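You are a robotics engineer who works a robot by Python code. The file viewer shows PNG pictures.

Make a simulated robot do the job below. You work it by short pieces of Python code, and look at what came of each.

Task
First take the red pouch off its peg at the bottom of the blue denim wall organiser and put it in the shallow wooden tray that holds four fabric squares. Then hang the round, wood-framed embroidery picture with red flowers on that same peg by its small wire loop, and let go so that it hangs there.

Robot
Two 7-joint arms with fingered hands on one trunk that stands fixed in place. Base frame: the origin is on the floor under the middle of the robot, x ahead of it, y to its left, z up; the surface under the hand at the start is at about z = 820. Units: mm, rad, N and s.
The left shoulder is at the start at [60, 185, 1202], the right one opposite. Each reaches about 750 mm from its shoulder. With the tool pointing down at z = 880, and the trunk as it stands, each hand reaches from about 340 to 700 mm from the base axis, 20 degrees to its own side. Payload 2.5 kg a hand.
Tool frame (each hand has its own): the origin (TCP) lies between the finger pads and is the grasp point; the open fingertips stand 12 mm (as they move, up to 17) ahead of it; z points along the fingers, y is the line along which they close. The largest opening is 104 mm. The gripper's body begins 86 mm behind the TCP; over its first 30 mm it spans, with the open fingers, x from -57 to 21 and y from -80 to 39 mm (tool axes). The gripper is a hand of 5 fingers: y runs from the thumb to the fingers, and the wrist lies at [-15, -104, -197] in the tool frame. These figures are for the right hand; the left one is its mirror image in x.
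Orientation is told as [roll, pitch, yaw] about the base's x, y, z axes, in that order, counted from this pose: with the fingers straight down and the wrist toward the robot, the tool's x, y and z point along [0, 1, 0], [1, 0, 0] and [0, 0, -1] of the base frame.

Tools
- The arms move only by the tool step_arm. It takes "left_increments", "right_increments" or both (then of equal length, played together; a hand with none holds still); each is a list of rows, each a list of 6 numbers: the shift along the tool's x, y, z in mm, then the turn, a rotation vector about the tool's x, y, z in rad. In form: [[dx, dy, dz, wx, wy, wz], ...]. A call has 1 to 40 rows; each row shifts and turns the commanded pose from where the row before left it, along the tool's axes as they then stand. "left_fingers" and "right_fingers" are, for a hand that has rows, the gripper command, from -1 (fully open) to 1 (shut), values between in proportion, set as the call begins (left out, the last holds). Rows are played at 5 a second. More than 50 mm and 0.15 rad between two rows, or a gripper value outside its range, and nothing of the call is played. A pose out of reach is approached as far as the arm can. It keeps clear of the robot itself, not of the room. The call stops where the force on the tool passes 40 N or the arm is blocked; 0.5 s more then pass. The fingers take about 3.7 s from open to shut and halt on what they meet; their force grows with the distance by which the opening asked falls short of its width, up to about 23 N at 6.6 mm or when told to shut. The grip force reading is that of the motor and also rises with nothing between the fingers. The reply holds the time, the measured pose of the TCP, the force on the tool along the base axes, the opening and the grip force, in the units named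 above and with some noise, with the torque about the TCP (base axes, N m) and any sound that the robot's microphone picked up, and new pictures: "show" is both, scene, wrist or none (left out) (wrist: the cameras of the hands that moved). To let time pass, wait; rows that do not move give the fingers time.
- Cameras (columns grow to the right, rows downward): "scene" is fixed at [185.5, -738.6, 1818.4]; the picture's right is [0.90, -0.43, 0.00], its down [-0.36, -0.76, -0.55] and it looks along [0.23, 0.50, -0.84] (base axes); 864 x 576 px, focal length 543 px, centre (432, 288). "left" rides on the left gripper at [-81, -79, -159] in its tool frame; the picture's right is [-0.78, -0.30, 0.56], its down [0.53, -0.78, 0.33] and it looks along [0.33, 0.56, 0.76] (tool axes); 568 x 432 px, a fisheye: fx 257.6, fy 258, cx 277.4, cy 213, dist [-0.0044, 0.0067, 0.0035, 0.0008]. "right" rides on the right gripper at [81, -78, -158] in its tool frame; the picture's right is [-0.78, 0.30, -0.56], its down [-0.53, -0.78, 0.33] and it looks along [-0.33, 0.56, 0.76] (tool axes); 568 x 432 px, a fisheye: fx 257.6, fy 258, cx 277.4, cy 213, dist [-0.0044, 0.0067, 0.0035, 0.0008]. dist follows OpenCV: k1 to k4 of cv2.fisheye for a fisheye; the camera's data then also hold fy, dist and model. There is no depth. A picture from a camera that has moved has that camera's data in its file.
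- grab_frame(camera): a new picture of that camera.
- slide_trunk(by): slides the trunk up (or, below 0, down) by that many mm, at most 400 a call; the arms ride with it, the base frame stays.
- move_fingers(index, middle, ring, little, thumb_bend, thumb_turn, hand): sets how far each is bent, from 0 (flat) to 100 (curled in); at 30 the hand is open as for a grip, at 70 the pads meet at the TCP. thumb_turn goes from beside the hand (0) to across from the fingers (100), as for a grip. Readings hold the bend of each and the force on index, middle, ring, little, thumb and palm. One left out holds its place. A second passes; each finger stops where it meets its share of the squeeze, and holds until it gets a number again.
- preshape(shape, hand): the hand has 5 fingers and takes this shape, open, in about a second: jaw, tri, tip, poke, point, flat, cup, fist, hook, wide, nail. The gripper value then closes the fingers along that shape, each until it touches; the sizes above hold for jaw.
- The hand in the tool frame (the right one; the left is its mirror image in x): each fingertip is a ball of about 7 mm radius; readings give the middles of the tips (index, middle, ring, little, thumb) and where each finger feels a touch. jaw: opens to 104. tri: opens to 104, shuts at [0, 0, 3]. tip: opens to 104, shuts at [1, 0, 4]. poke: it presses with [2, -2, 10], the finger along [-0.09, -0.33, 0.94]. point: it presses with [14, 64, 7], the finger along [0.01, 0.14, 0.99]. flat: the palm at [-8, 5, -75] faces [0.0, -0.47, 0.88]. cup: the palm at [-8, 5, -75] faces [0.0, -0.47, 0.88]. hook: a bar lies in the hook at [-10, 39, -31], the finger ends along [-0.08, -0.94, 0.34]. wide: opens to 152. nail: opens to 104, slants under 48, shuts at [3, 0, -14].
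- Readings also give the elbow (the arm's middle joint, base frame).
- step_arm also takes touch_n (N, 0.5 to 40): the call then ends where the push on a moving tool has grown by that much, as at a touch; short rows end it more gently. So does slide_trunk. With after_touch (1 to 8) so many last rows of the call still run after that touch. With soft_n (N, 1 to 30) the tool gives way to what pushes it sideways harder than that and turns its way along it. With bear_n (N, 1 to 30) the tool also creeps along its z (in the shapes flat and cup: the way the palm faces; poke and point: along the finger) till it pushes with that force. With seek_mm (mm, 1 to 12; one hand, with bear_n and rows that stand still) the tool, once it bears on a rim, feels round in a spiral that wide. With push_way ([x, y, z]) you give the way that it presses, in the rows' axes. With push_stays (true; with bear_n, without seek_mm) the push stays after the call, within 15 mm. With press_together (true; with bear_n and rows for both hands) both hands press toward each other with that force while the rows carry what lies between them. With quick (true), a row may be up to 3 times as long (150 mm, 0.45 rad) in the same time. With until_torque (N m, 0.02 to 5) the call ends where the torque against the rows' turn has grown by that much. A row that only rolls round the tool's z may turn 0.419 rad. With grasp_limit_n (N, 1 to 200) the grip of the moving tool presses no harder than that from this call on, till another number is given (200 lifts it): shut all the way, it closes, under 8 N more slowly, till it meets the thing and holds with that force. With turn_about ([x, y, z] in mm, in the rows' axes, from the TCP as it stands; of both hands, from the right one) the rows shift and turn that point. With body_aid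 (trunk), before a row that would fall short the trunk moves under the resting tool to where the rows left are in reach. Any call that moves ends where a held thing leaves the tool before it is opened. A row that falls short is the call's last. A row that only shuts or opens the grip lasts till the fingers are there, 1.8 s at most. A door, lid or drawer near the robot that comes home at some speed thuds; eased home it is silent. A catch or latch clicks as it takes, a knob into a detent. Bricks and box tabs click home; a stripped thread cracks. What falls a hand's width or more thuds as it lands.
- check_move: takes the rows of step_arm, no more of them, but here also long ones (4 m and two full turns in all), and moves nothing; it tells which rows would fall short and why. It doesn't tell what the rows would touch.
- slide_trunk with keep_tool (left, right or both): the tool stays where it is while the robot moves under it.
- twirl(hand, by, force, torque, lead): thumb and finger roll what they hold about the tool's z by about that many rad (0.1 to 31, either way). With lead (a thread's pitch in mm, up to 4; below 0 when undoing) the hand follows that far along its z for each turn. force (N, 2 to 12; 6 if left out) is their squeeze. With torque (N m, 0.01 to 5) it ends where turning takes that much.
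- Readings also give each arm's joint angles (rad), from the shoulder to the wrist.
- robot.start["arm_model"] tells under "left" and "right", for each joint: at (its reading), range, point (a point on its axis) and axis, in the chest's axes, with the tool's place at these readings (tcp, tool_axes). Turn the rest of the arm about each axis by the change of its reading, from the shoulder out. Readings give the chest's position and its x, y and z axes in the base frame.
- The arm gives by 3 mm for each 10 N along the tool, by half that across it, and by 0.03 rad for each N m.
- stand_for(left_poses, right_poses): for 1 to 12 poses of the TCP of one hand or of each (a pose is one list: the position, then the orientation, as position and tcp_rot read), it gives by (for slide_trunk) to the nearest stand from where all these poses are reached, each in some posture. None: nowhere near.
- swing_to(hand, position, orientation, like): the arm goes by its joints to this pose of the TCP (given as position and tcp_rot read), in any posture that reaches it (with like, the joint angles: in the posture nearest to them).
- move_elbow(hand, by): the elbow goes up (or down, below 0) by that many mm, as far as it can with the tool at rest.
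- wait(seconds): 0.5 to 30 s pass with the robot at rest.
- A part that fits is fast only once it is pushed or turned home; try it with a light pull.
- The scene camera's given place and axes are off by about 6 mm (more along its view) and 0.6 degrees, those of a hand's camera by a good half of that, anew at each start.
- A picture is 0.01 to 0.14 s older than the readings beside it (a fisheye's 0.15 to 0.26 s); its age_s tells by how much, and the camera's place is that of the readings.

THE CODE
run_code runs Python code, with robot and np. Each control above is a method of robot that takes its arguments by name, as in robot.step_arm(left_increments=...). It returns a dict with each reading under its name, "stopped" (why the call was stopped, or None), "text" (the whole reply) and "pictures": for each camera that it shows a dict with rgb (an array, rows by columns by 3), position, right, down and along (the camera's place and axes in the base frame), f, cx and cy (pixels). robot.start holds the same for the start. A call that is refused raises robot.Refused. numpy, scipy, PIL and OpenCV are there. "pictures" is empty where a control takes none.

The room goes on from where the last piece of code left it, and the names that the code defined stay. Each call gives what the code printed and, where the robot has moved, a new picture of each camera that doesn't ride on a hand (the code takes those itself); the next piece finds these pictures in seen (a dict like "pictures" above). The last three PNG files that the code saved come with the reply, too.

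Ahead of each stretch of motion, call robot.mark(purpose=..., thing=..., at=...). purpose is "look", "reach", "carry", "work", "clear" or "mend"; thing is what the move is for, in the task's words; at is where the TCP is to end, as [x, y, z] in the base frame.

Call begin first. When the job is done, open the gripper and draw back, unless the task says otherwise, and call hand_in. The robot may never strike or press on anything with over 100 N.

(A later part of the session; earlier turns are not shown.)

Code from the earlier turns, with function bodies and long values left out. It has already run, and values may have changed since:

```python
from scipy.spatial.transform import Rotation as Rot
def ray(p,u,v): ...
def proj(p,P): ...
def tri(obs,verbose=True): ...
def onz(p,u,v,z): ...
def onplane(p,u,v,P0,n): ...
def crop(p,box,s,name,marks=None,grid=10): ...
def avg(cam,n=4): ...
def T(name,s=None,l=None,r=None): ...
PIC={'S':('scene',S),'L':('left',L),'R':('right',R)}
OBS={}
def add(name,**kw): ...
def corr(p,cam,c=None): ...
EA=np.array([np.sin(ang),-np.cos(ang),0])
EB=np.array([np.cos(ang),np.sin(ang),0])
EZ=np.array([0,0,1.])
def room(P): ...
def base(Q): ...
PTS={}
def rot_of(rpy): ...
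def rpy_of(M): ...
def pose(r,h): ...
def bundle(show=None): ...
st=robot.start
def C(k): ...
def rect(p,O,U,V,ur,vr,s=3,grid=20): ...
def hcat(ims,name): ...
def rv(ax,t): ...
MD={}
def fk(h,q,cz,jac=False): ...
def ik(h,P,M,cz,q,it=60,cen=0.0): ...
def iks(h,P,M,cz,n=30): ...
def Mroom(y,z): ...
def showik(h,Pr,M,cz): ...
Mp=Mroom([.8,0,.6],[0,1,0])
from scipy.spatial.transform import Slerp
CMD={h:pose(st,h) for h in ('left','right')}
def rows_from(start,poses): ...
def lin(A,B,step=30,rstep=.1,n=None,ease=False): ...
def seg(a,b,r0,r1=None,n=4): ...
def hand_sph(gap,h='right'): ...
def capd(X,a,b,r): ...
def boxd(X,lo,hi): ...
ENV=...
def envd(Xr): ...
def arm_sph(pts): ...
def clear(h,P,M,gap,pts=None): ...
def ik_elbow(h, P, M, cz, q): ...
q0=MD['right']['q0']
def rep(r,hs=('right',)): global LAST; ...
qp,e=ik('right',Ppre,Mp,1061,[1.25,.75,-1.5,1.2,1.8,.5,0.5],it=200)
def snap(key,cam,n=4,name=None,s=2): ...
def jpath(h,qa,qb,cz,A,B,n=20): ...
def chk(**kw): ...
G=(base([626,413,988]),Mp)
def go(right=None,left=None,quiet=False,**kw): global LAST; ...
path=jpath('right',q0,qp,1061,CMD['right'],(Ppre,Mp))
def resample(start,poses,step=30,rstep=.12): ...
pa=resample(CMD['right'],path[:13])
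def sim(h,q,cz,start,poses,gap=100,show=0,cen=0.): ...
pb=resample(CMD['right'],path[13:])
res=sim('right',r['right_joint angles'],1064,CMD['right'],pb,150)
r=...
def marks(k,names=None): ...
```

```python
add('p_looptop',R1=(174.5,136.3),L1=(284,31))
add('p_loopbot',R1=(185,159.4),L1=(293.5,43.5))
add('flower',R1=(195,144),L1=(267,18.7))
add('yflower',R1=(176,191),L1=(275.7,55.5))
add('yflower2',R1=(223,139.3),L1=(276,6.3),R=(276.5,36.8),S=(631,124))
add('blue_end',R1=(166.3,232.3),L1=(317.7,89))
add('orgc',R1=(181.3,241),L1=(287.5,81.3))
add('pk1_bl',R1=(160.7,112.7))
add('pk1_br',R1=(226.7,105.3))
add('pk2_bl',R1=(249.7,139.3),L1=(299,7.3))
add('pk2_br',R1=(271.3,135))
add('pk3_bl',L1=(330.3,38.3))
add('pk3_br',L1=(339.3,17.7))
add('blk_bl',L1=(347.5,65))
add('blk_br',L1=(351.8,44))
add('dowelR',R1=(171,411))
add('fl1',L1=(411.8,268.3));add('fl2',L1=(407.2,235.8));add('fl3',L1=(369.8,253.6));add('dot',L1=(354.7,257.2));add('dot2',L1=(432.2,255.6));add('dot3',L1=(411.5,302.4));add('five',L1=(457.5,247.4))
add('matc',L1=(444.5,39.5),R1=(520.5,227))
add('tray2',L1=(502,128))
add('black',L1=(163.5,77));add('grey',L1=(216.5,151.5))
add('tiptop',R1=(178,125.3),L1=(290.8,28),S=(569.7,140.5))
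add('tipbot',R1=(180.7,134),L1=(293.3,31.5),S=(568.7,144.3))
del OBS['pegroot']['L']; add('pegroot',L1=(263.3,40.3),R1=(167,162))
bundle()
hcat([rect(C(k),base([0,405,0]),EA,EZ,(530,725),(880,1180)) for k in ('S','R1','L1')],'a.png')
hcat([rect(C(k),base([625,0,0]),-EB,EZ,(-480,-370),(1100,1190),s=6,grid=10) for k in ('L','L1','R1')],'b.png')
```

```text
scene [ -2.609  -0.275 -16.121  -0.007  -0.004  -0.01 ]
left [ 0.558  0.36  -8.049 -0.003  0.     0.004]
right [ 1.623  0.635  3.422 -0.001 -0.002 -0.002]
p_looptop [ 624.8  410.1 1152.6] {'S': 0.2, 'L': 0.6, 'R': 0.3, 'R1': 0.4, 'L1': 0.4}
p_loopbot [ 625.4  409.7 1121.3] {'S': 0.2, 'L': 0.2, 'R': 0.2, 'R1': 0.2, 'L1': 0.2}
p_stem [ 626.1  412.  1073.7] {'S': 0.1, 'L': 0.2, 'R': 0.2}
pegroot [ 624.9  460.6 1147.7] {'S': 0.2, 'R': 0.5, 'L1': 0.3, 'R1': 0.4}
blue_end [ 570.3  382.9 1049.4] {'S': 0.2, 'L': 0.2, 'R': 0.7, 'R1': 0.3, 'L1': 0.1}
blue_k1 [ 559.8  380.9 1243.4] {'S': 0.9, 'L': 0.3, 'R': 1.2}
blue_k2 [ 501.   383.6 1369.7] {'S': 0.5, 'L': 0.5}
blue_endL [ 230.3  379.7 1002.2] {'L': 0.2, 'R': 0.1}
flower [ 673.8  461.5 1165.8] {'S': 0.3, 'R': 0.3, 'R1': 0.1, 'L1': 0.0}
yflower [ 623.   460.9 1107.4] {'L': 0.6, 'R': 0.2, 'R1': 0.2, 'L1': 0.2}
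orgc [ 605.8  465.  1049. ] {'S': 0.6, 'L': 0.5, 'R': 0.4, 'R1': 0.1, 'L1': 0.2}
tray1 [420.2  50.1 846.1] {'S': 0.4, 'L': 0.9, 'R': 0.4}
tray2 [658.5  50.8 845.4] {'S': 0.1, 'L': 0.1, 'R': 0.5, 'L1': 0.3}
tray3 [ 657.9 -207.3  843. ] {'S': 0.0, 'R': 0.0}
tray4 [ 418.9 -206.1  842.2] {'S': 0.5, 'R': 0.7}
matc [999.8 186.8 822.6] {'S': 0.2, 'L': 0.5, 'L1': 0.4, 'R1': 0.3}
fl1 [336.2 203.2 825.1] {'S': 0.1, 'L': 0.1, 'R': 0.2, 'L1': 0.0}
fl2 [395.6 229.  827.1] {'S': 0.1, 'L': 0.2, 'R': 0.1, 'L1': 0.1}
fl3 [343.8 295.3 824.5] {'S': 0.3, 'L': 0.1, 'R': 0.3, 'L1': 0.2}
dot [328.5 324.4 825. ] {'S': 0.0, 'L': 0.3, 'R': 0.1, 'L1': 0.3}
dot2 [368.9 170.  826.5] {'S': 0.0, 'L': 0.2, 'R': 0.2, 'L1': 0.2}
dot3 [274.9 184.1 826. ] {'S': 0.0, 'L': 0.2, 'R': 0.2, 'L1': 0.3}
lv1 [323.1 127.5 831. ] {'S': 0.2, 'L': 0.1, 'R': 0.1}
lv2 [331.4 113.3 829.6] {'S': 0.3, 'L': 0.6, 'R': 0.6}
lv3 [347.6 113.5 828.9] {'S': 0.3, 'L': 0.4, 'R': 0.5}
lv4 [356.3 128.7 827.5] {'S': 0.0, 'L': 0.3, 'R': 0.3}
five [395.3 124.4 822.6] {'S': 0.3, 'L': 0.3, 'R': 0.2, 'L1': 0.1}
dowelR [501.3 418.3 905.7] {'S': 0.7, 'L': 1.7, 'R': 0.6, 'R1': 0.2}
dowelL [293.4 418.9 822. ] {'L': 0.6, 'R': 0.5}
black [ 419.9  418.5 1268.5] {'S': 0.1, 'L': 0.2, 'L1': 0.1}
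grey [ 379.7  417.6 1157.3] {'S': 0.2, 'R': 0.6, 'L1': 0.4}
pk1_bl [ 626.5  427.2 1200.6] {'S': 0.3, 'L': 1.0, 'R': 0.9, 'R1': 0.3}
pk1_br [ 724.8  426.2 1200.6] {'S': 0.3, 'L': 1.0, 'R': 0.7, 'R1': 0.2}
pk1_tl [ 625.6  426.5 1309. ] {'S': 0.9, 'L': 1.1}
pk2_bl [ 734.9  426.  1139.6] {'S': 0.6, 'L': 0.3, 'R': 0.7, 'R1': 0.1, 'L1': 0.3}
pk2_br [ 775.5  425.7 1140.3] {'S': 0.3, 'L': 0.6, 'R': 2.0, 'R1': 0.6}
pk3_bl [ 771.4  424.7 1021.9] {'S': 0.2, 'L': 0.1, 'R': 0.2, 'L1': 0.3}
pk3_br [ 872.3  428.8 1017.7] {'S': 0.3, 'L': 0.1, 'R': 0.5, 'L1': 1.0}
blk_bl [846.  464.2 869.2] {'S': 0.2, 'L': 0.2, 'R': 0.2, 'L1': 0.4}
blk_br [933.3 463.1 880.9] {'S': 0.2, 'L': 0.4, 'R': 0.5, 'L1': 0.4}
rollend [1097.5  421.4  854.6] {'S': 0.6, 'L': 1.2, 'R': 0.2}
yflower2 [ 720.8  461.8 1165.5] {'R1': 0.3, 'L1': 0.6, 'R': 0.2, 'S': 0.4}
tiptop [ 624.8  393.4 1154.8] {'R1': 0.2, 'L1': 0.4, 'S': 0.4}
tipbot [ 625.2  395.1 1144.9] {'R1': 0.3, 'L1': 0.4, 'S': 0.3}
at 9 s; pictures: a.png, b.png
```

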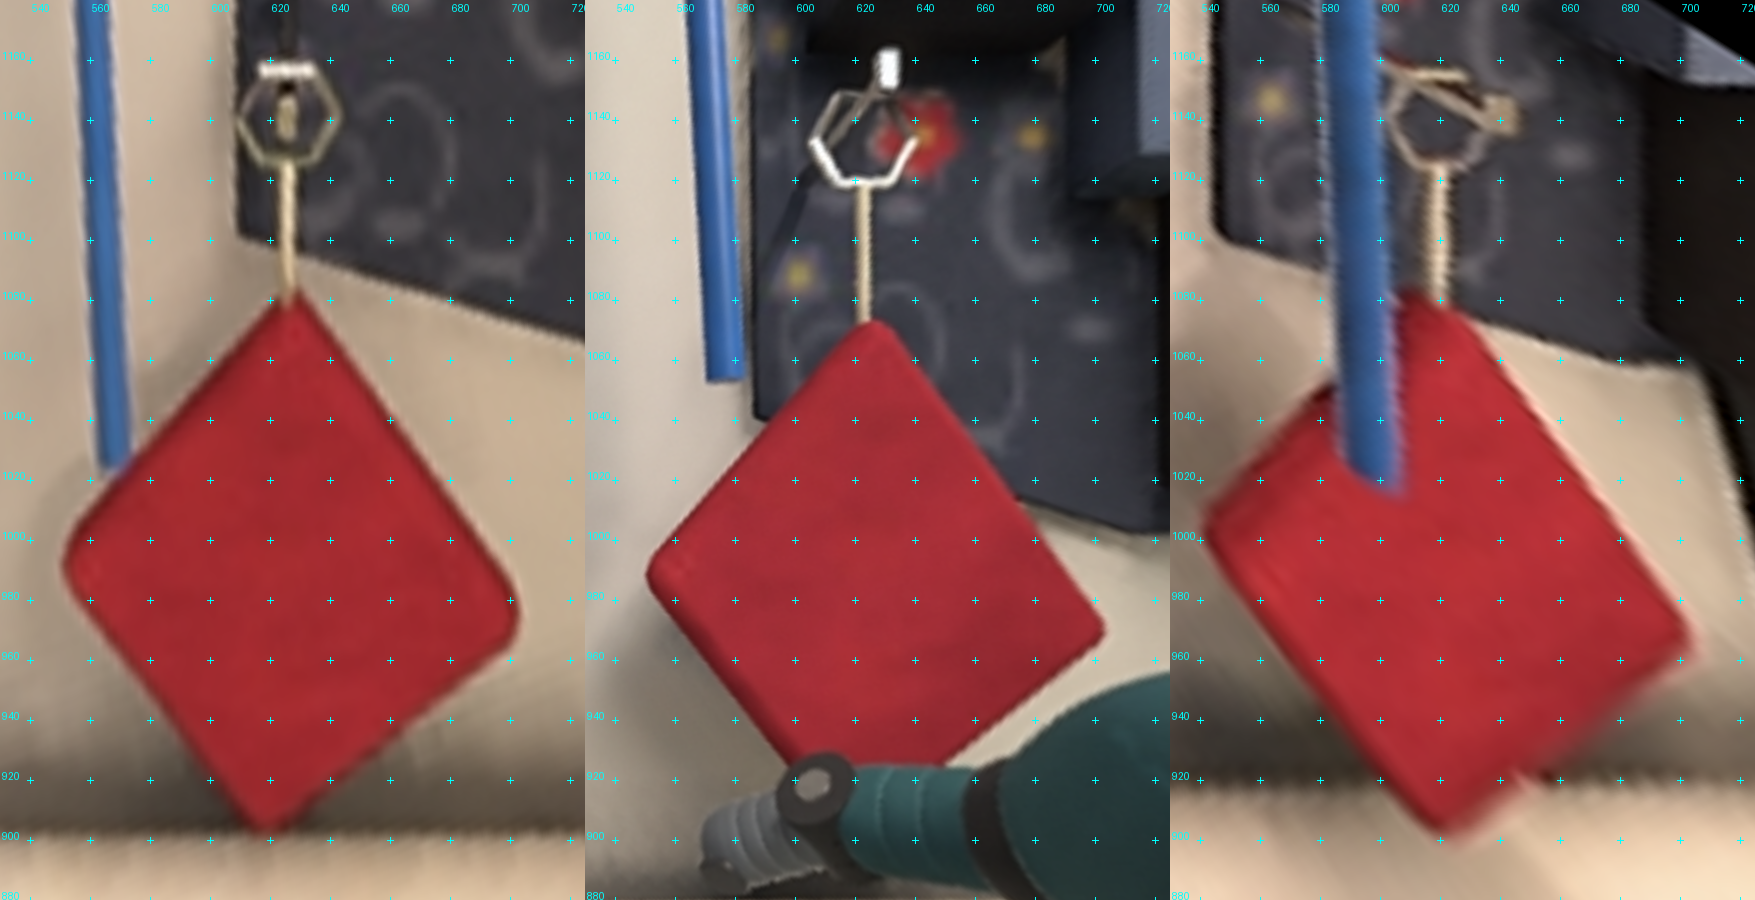

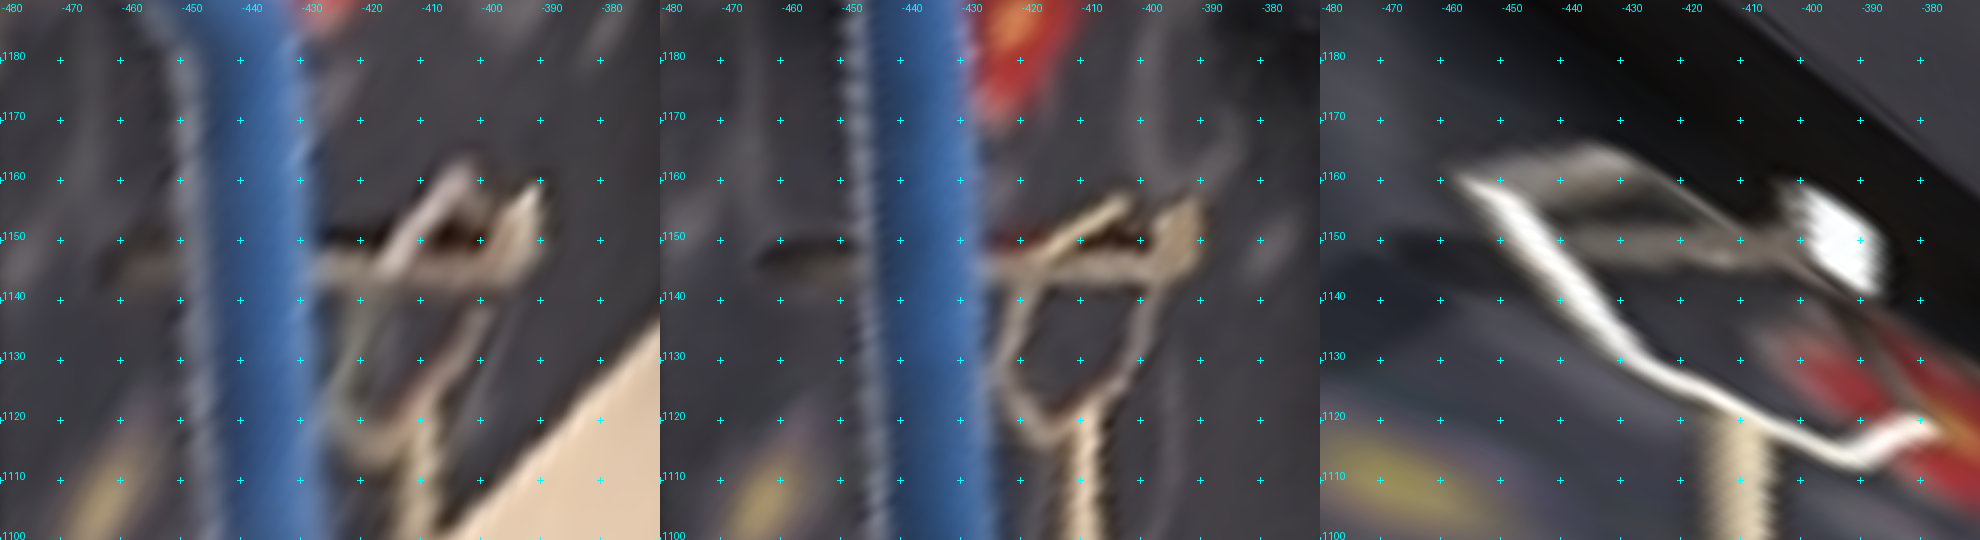

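```python
ENV['blue']=('c',(570.3,383,1052),(560,381,1243),6.5); ENV['blue2']=('c',(560,381,1243),(501,383,1370),6.5); ENV['blueL']=('c',(230,380,1004),(245,382,1250),6.5)
ENV['dowR']=('c',(501.5,418,908),(501.5,418,1450),5.5); ENV['org']=('b',(605,461,990),(900,470,1700)); ENV['wall']=('b',(-2000,467,0),(3000,900,3000))
ENV['table']=('b',(284,-1500,780),(1500,470,822)); ENV['tray']=('b',(418,-208,820),(660,52,846))
G=(base([625,412.5,987]),Mp)
r=go(right=lin(CMD['right'],G,n=6,ease=True),right_fingers=-0.8)
P,M=pose(r,'right'); print(room(P+np.array(r['right_fingertips'])@M.T))
snap('R2','right',name='a.png');snap('L2','left'); crop(PIC['L2'][1],(255,0,425,160),6,'b.png')
```

```text
t 11.0 stopped: None chest [4.4, -1.1, 1061.8]
right P [621.4 411.8 986.5] err [-3.6 -0.7 -0.5] rot err [ 0.002 -0.002 -0.001] F [-0.6  0.9 -0.5] Mo [-0.04  0.01  0.  ] gap 136.4 grip 0.1
  q [1.051, 0.422, -0.953, 0.794, 0.979, 0.449, 1.026] elbow [401.   4. 946.] ff [0.1, 0.0, 0.0, 0.1, 0.1, 0.1] bend [21.0, 21.0, 18.0, 10.0, 0.0, 100.0]
  tips [[5.4, 75.3, -7.3], [-11.2, 75.4, -5.5], [-28.3, 76.3, -10.8], [-43.9, 71.3, -29.8], [-0.4, -75.9, -7.3]]
   right joints allow a turn about the tool's z of [0.175, -0.175]
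[[ 678.381  404.676 1036.051]
 [ 688.428  406.437 1022.83 ]
 [ 699.415  401.099 1009.712]
 [ 704.785  382.052  994.292]
 [ 560.949  404.373  940.632]]
at 11 s; pictures: scene, a.png, b.png
```

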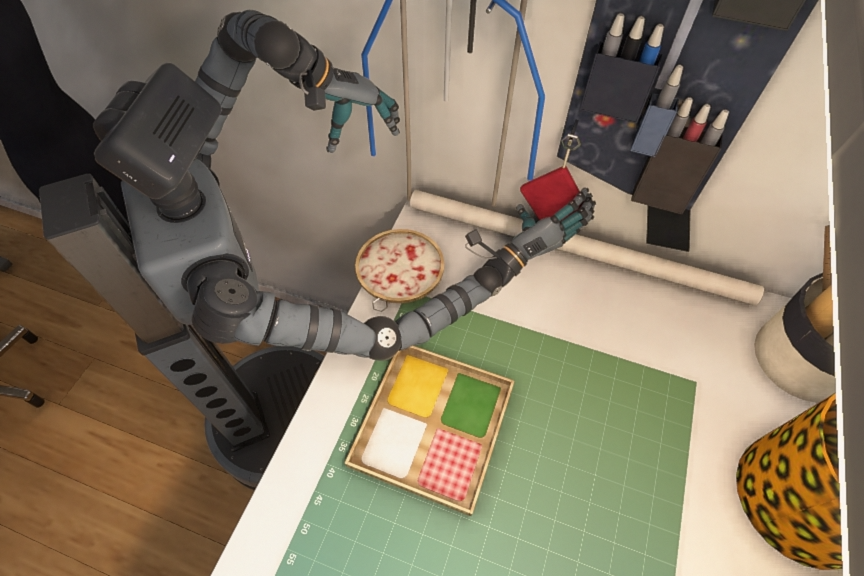

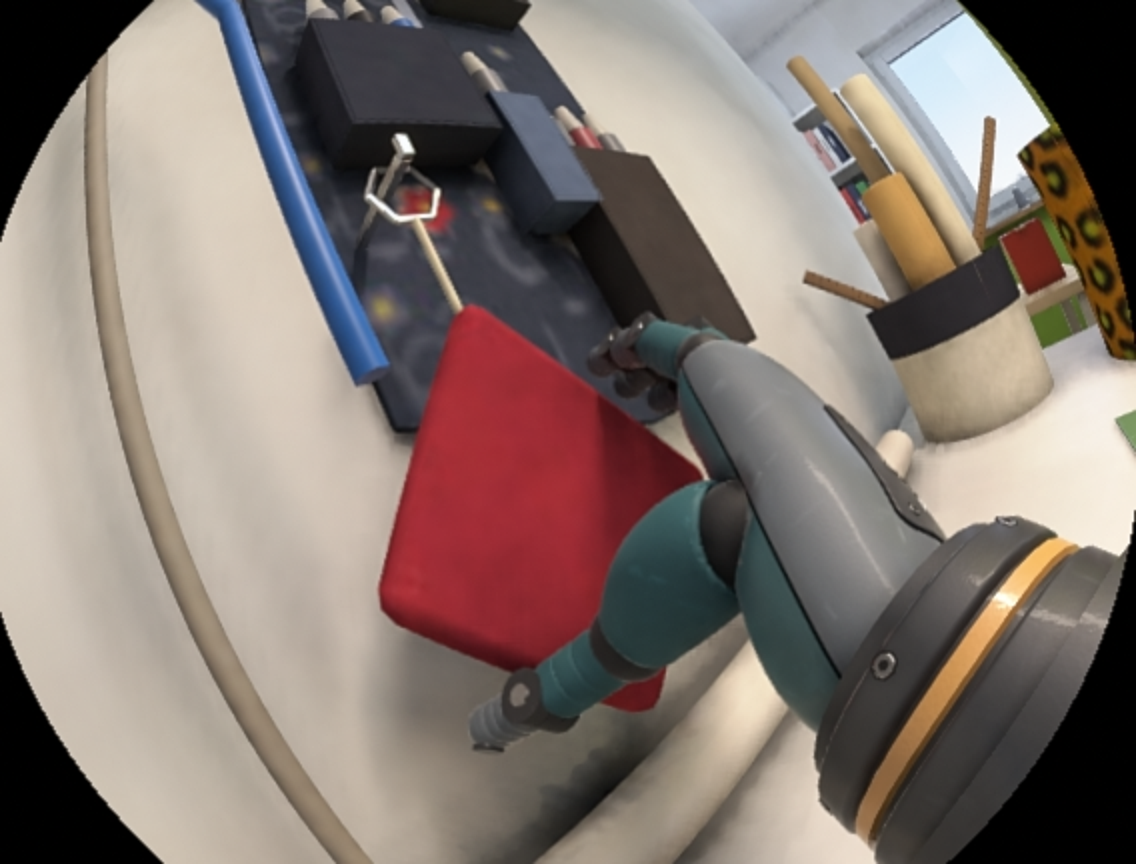

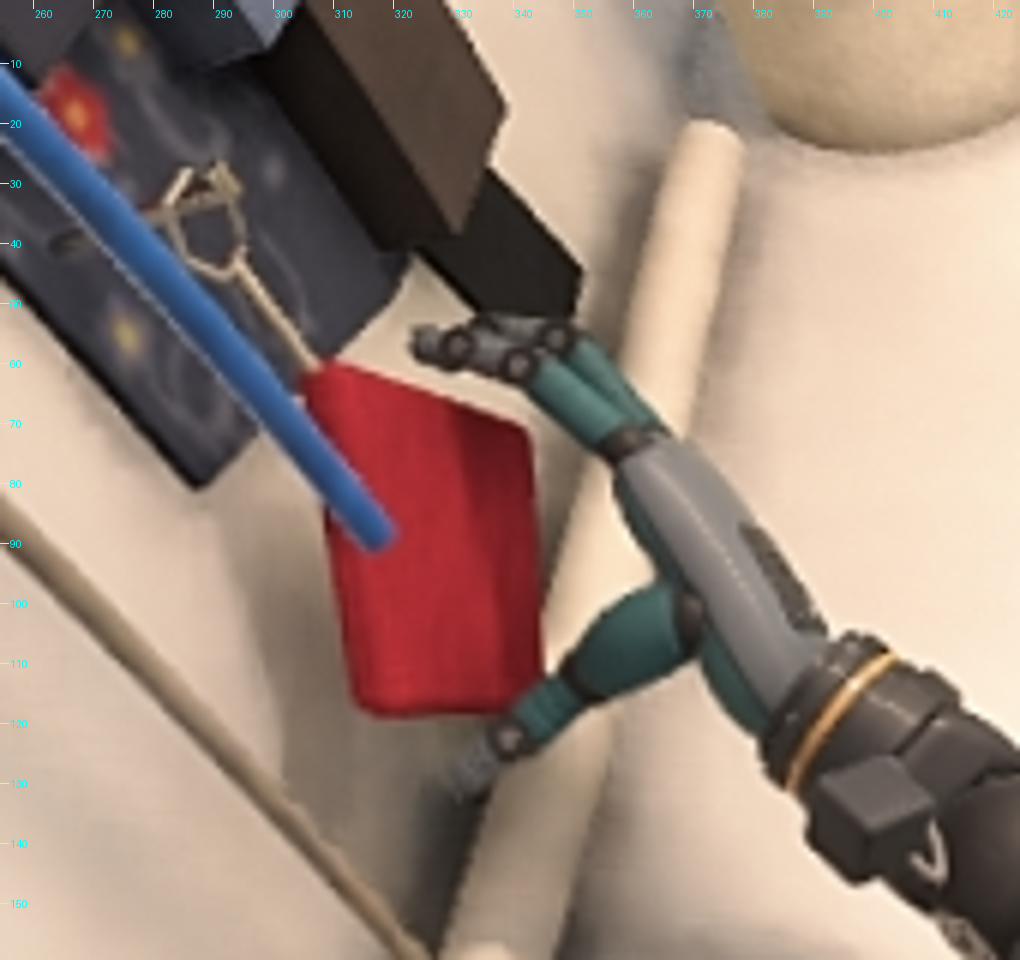

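```python
def sh(h,d,A=None):
    A=A or CMD[h]; return (A[0]+base(d),A[1])
B=sh('right',[3,1,0])
r=go(right=[B,B,B,B,B],right_fingers=1.0,grasp_limit_n=7)
P,M=pose(r,'right'); print(room(P+np.array(r['right_fingertips'])@M.T))
snap('R3','right',name='a.png');snap('L3','left'); crop(PIC['L3'][1],(255,0,425,160),6,'b.png')
crop(PIC['R2'][1],(160,50,320,225),6,'c.png',marks=marks('R2'))
```

```text
t 12.5 stopped: None chest [4.2, -1.1, 1061.9]
right P [625.4 412.  988.7] err [-2.6 -1.5  1.7] rot err [ 0.001 -0.001  0.003] F [0.4 0.5 2.1] Mo [-0.01  0.07  0.02] gap 113.8 grip 3.2
  q [1.07, 0.415, -0.974, 0.759, 0.967, 0.461, 1.059] elbow [399.   6. 951.] ff [2.4, 0.8, 0.6, 0.0, 2.5, 0.0] bend [27.0, 31.0, 32.0, 33.0, 0.0, 100.0]
  tips [[6.0, 62.2, 0.3], [-11.1, 56.8, 4.1], [-27.0, 56.2, 0.1], [-43.7, 54.3, -18.4], [2.3, -69.3, -4.1]]
   left_mean force [0.32, -0.04, -0.13]
   right_mean force [0.06, 0.13, 0.29]
   right_touch [[7.0, 51.8, -4.6], [-10.7, 50.4, 4.6], [-27.4, 50.9, 0.2], None, [1.4, -62.7, -7.1]]
   right joints allow a turn about the tool's z of [0.175, -0.175]
[[ 671.63   412.336 1030.704]
 [ 677.527  416.113 1013.764]
 [ 686.555  412.097 1000.667]
 [ 695.025  393.579  986.172]
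 [ 568.447  407.785  949.108]]
at 12 s; pictures: scene, a.png, b.png, c.png
```

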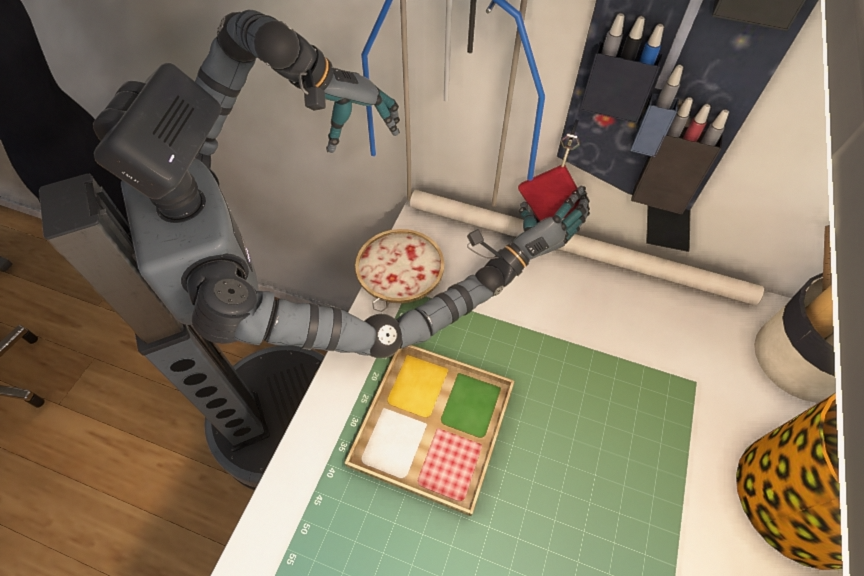

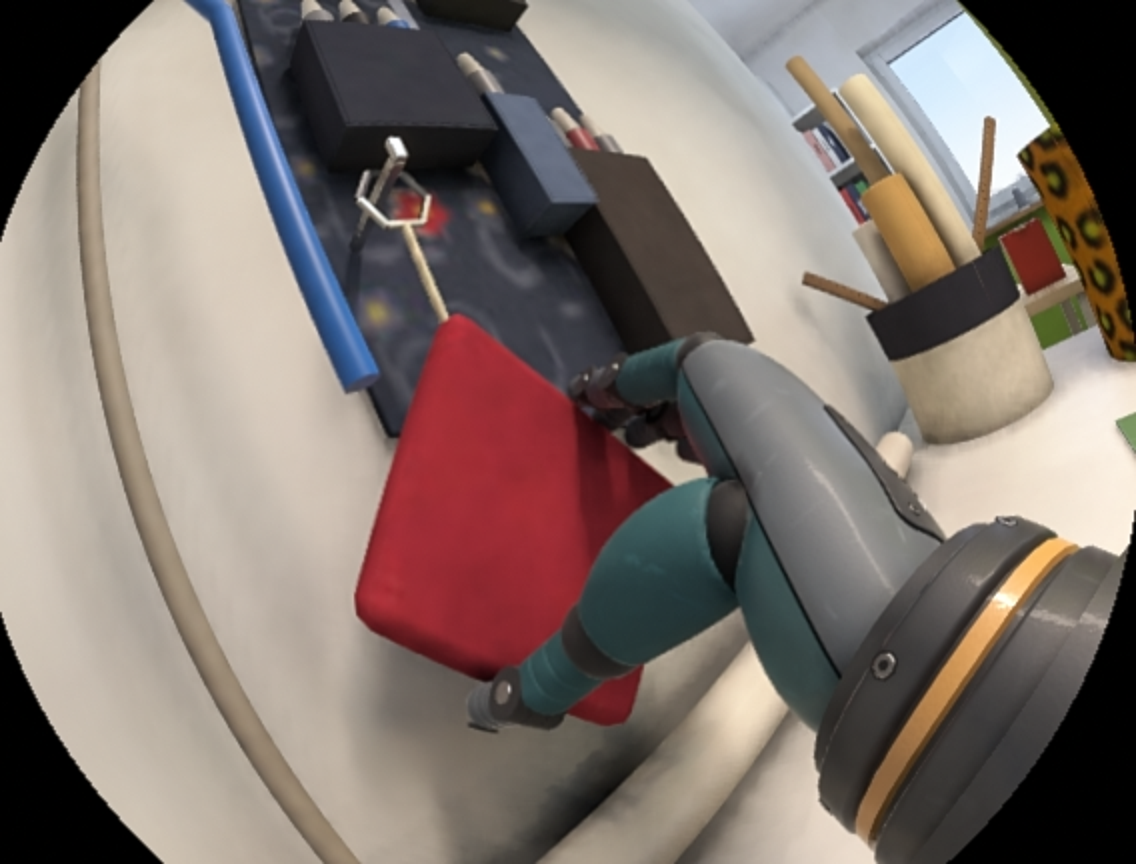

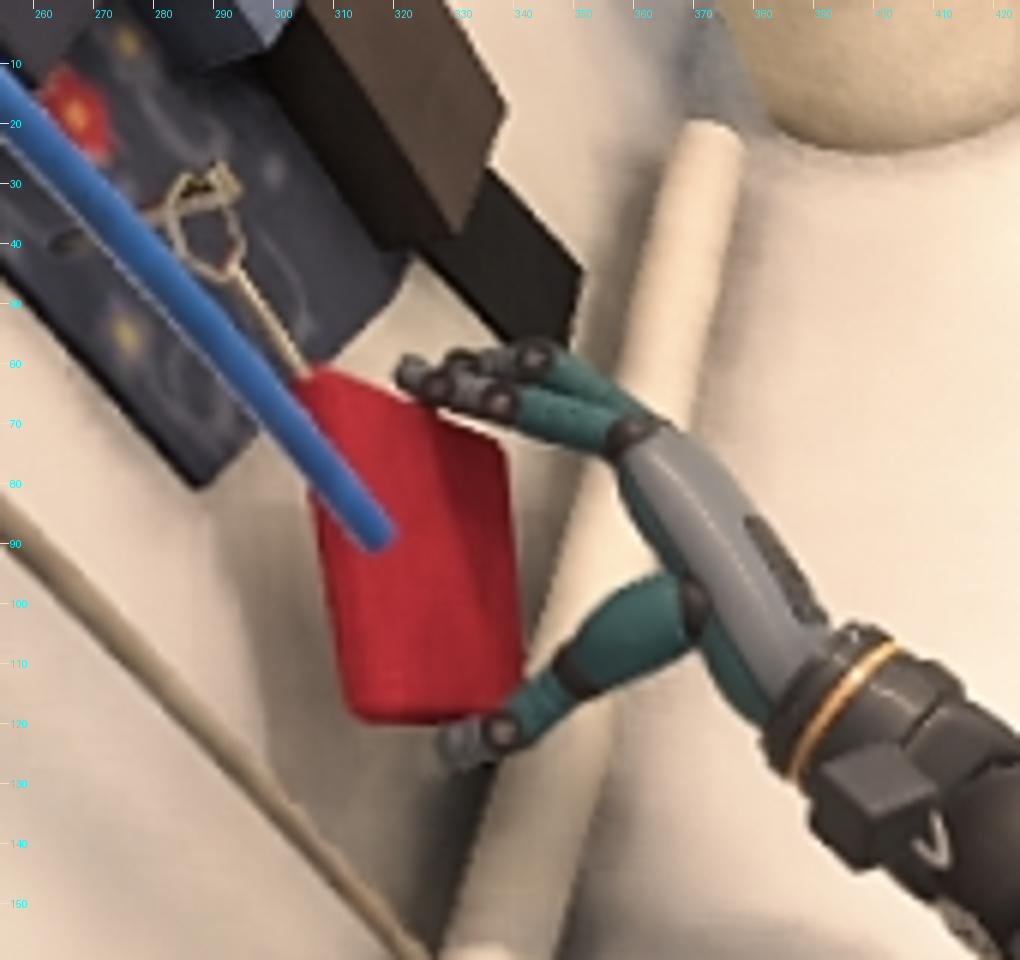

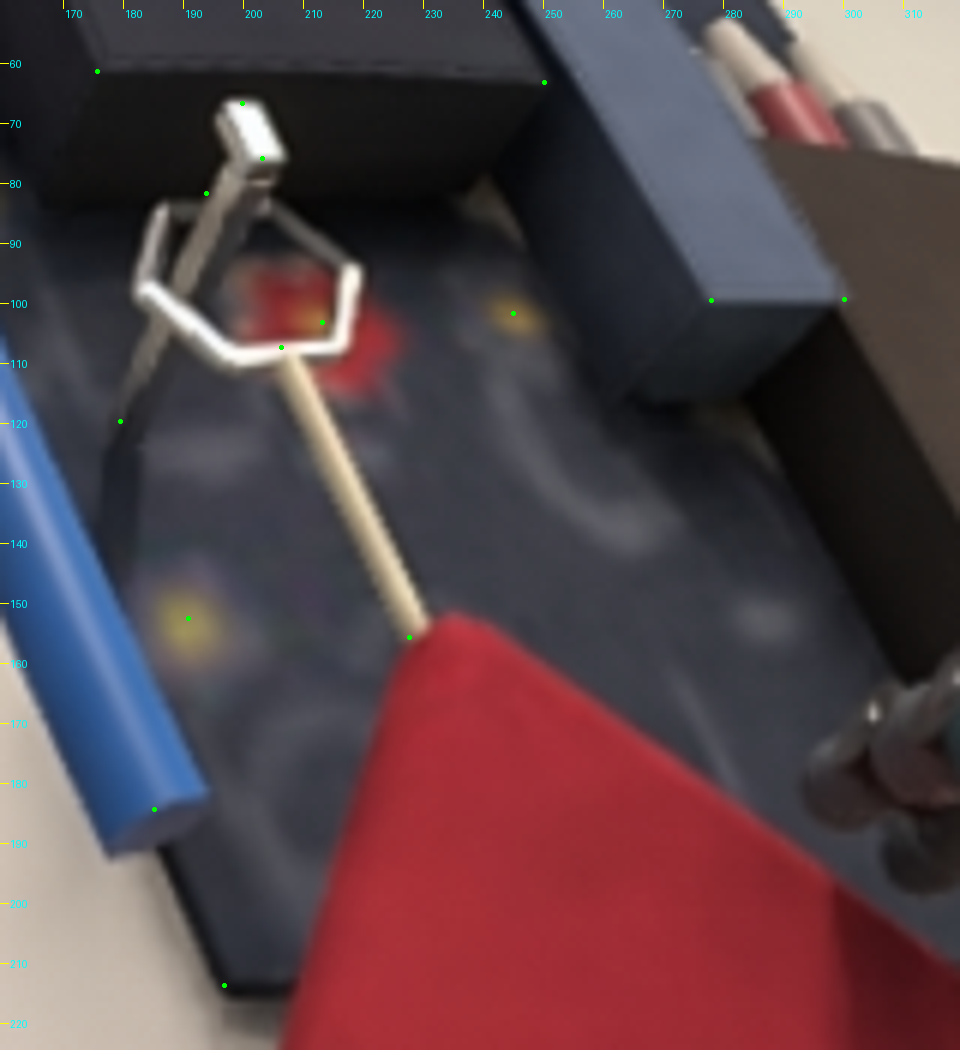

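```python
add('p_loopbot',R2=(207,108));add('p_looptop',R2=(194.3,83.3));add('yflower',R2=(190.7,153.7));add('yflower2',R2=(245.3,102.2));add('blue_end',R2=(185.7,186.6));add('orgc',R2=(196.5,215.5));add('pk2_bl',R2=(277.7,99.5));add('pk2_br',R2=(300,99.7));add('pk1_bl',R2=(175.3,61.5));add('pk1_br',R2=(250.3,63.3));add('tiptop',R2=(199.7,66.7));add('tipbot',R2=(203.7,76))
robot.mark(purpose='carry',thing='red pouch',at=list(base([518,-100,840])))
r=go(right=[CMD['right']]+lin(CMD['right'],sh('right',[0,0,13]),n=3))
P,M=pose(r,'right'); print(room(P+np.array(r['right_fingertips'])@M.T))
snap('R4','right',name='a.png');snap('L4','left');snap('S4','scene')
hcat([rect(C(k),base([0,410,0]),EA,EZ,(580,670),(1060,1190),s=6,grid=10) for k in ('S4','R4','L4')],'b.png')
```

```text
t 13.8 stopped: None chest [4.5, -1.1, 1061.8]
right P [625.8 413.2 998.9] err [-2.2 -0.3 -1.1] rot err [ 0.002 -0.001  0.002] F [-0.1  0.3  0.1] Mo [-0.03  0.04  0.  ] gap 109.6 grip 7.3
  q [1.075, 0.428, -0.948, 0.799, 0.977, 0.419, 1.033] elbow [402.   3. 951.] ff [3.6, 0.6, 0.7, 0.0, 5.5, 0.0] bend [31.0, 33.0, 34.0, 36.0, 6.0, 97.0]
  tips [[5.7, 57.8, 2.8], [-11.0, 54.6, 3.9], [-27.8, 54.0, -0.2], [-42.9, 53.0, -16.7], [0.3, -65.2, -3.0]]
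   right_touch [[7.7, 49.3, -5.5], [-11.4, 47.9, 4.0], [-26.9, 48.0, 0.6], None, [-0.3, -59.1, -5.8]]
   right joints allow a turn about the tool's z of [0.175, -0.175]
[[ 668.705  416.152 1038.026]
 [ 676.126  417.223 1022.725]
 [ 685.695  413.099 1008.911]
 [ 693.935  396.577  996.247]
 [ 573.355  410.108  960.158]]
at 14 s; pictures: scene, a.png, b.png
```

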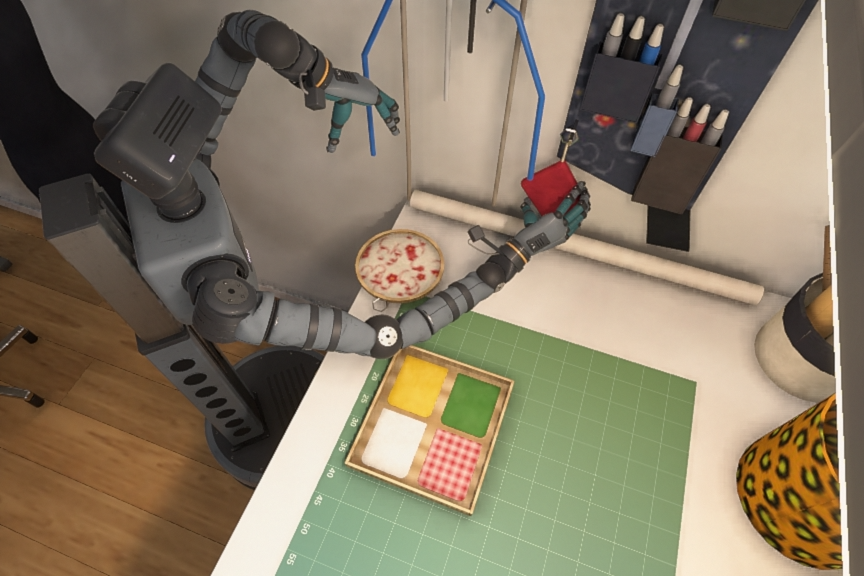

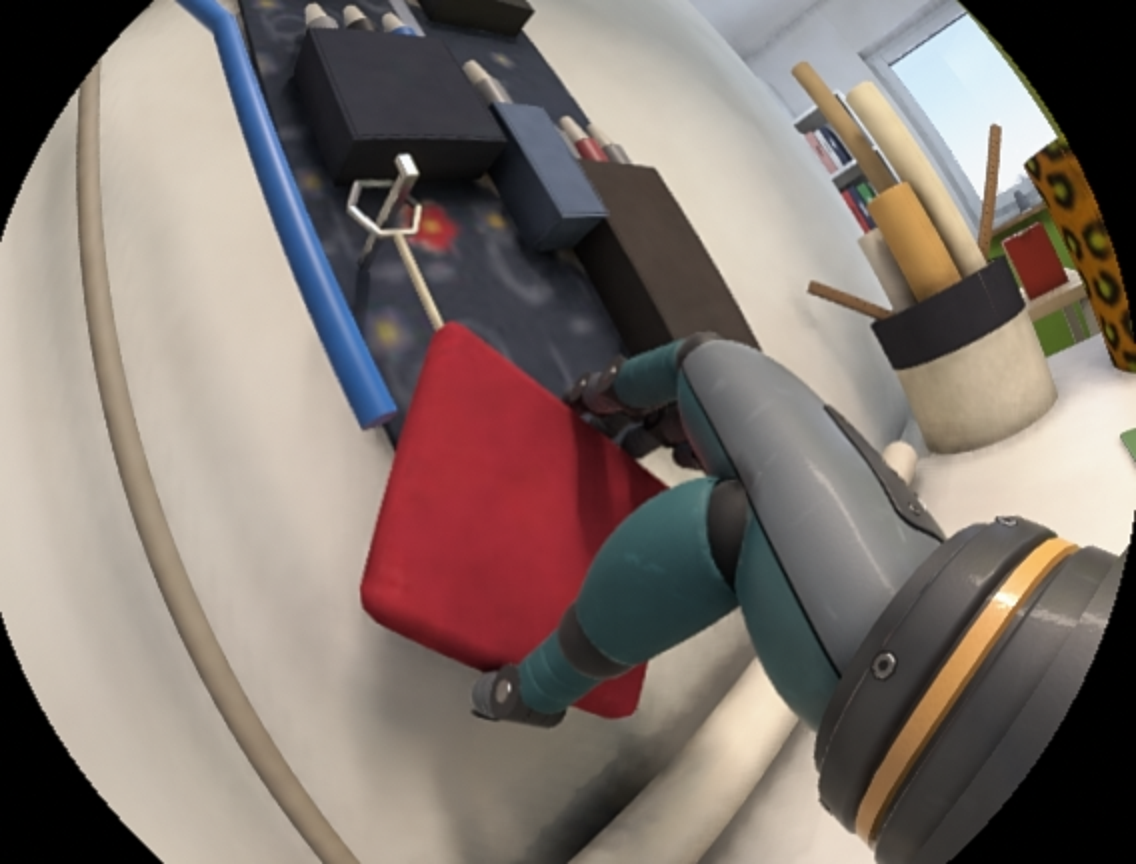

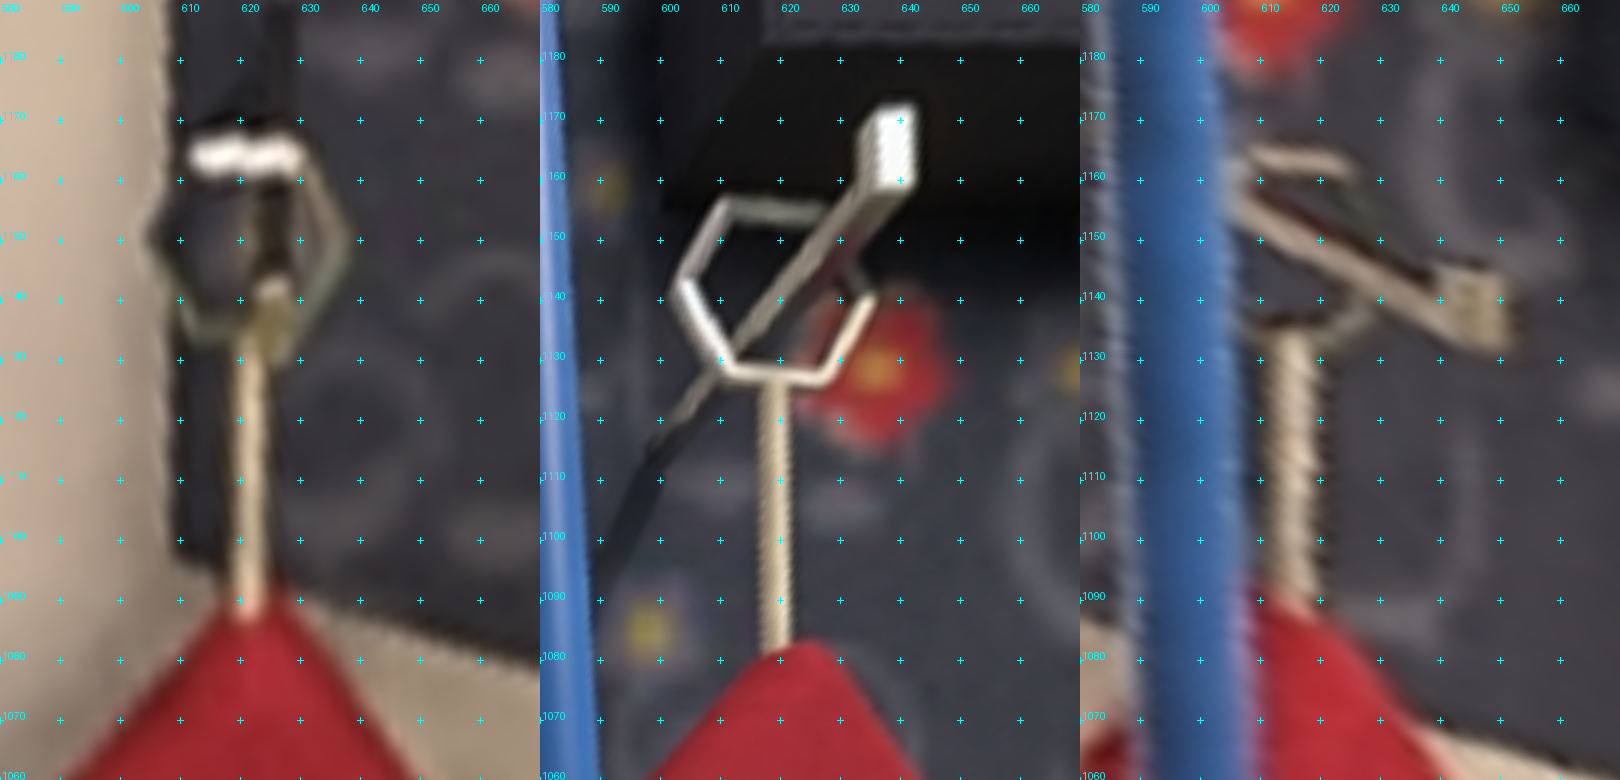

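```python
A=CMD['right']
ps=[sh('right',d,A) for d in ([2,-2,3],[4,-7,5],[4,-13,5],[4,-19,5],[4,-25,5],[4.5,-31,5],[7,-38,3])]
r=go(right=ps)
snap('R5','right',name='a.png');snap('L5','left');snap('S5','scene')
crop(PIC['L5'][1],(255,0,425,160),6,'b.png')
```

```text
t 15.8 stopped: None chest [4.4, -1.3, 1061.8]
right P [ 633.9  375.6 1001.7] err [-1.1  0.1 -1.3] rot err [-0.001 -0.003 -0.003] F [ 0.1 -0.5  0. ] Mo [ 0.   -0.01 -0.03] gap 106.2 grip 7.1
  q [0.995, 0.562, -0.895, 0.977, 1.002, 0.387, 1.012] elbow [412. -36. 945.] ff [6.1, 0.0, 0.0, 0.0, 7.0, 0.0] bend [33.0, 35.0, 35.0, 38.0, 19.0, 97.0]
  tips [[4.7, 54.0, 4.2], [-11.0, 52.1, 4.8], [-26.6, 53.0, 1.3], [-42.7, 50.8, -16.2], [2.1, -61.8, -1.3]]
   right_touch [[5.9, 45.6, -3.2], None, None, None, [2.0, -56.7, -5.1]]
   right joints allow a turn about the tool's z of [0.175, -0.349]
at 16 s; pictures: scene, a.png, b.png
```

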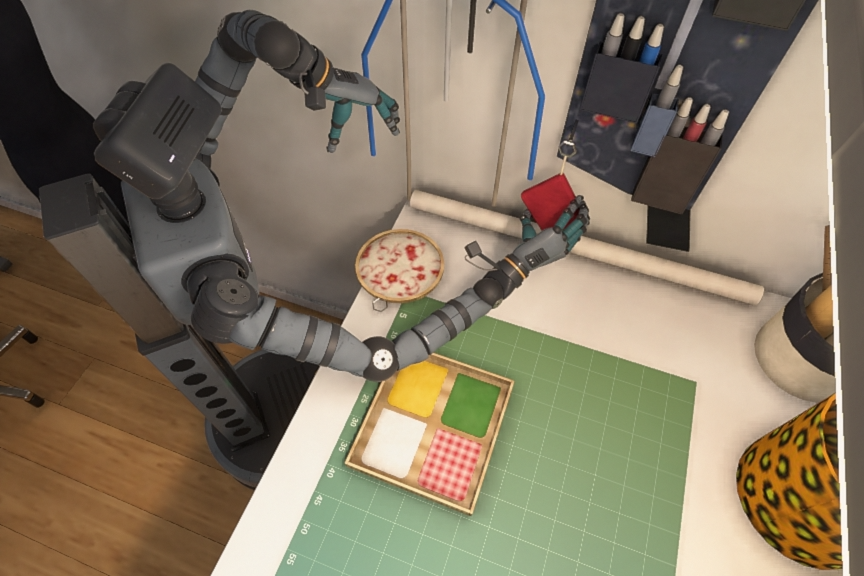

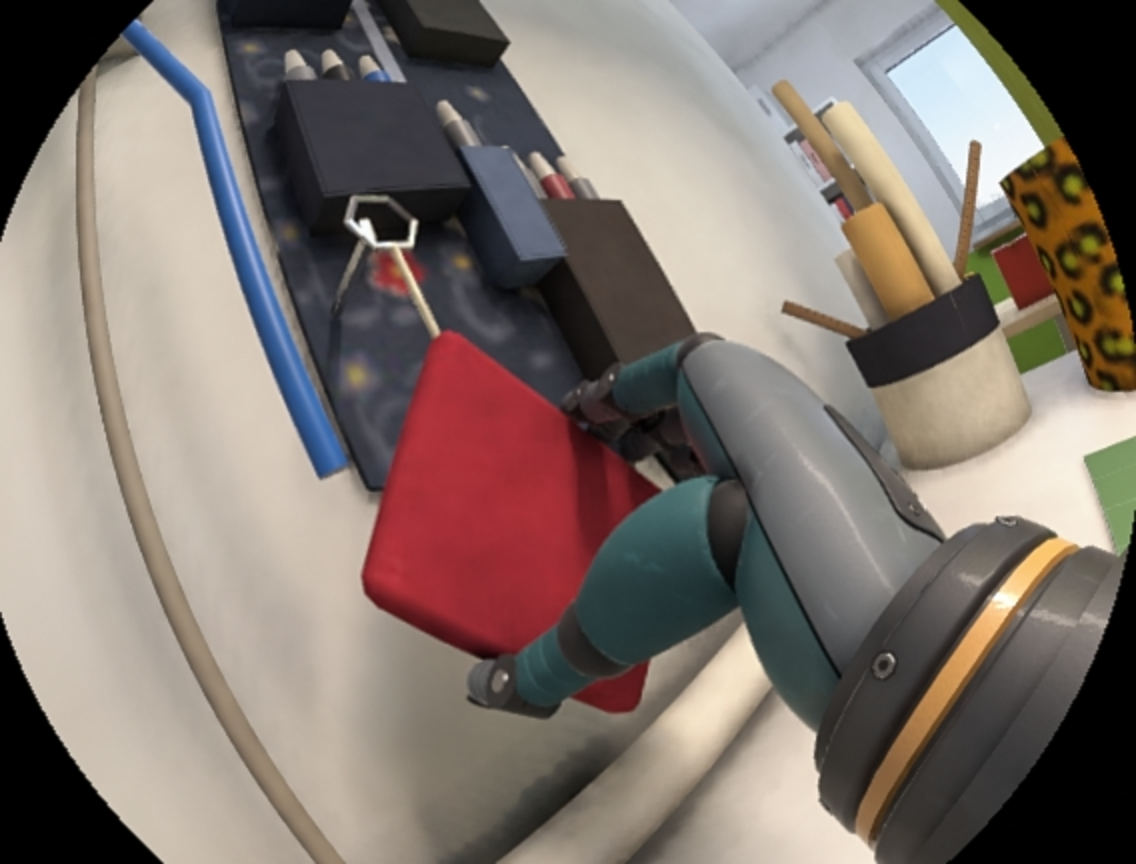

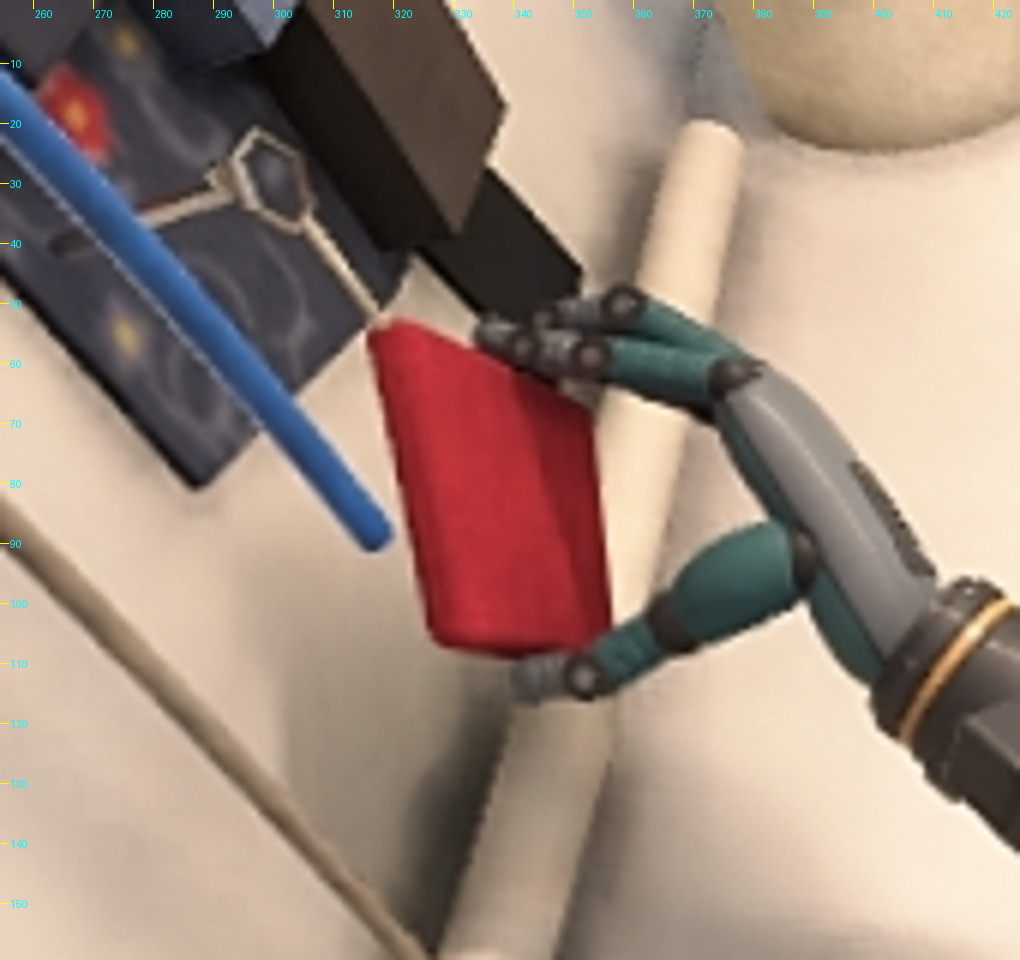

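```python
from scipy.interpolate import CubicSpline
from scipy.spatial.transform import RotationSpline
def spline(keys,ts=None,n=40):
    ts=np.linspace(0,1,len(keys)) if ts is None else np.array(ts,float)
    cp=CubicSpline(ts,[k[0] for k in keys],bc_type='natural'); cr=RotationSpline(ts,Rot.from_matrix([k[1] for k in keys]))
    s=np.linspace(ts[0],ts[-1],n+1)[1:]; return list(zip(cp(s),cr(s).as_matrix()))
def mix(MA,MB,t): return MA@Rot.from_rotvec(Rot.from_matrix(MA.T@MB).as_rotvec()*t).as_matrix()
Mt=Mroom([1,0,0],[0,0,-1]); A=CMD['right']
keys=[A,(base([640,310,998]),mix(Mp,Mt,.12)),(base([620,120,965]),mix(Mp,Mt,.5)),(base([555,-65,910]),mix(Mp,Mt,.9)),(base([530,-115,868]),Mt)]
pc=resample(A,spline(keys,[0,.14,.5,.86,1]),28,.09); print(len(pc))
print(sim('right',LAST['right_joint angles'],1062,A,pc+[(base([530,-115,842]),Mt)],106,show=7))
chk(right=pc+[(base([530,-115,842]),Mt)]);
```

```text
20
[ 636.  368. 1003.] [ 0.96  0.59 -0.85  1.04  1.03  0.33  0.96] elb [412. -46. 941.] (np.float64(50.7), 'arm', 'tray') 0.0
[640. 313. 998.] [ 0.68  0.62 -0.33  1.38  1.06 -0.13  0.66] elb [391. -85. 900.] (np.float64(15.8), 'arm', 'tray') 0.0
[640. 258. 991.] [ 0.52  0.64 -0.07  1.61  0.83 -0.47  0.8 ] elb [ 376. -114.  885.] (np.float64(11.7), 'arm', 'tray') 0.2
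[635. 204. 981.] [ 0.4   0.77  0.05  1.78  0.79 -0.71  0.92] elb [ 374. -156.  893.] (np.float64(19.6), 'arm', 'tray') 0.1
[626. 150. 971.] [ 0.27  0.92  0.18  1.91  0.83 -0.9   0.98] elb [ 371. -199.  913.] (np.float64(36.8), 'arm', 'tray') 0.2
[614.  97. 961.] [ 0.1   1.04  0.36  2.01  0.89 -1.1   1.  ] elb [ 363. -233.  934.] (np.float64(61.2), 'arm', 'tray') 0.2
[598.  45. 950.] [-0.05  1.08  0.57  2.09  0.94 -1.32  0.96] elb [ 354. -253.  944.] (np.float64(77.0), 'arm', 'table') 0.1
[580.  -6. 937.] [-0.16  1.07  0.74  2.15  0.95 -1.53  0.9 ] elb [ 343. -264.  944.] (np.float64(73.1), 'thumb', 'tray') 0.1
[560. -53. 917.] [-0.27  1.02  0.87  2.21  0.92 -1.7   0.82] elb [ 328. -272.  937.] (np.float64(56.7), 'thumb', 'tray') 0.1
[540. -95. 887.] [-0.39  0.93  0.96  2.27  0.84 -1.78  0.73] elb [ 302. -281.  921.] (np.float64(29.4), 'thumb', 'tray') 0.1
[ 530. -115.  842.] [-0.49  0.81  0.93  2.3   0.72 -1.71  0.68] elb [ 269. -285.  902.] (np.float64(-15.0), 'idx', 'tray') 0.1
(array([-0.492,  0.806,  0.931,  2.302,  0.718, -1.711,  0.675]), (np.float64(-15.0), 'idx', 'tray'), np.float64(0.2), array([ 269., -285.,  902.]))
every row is in reach
at 16 s; pictures: scene
```

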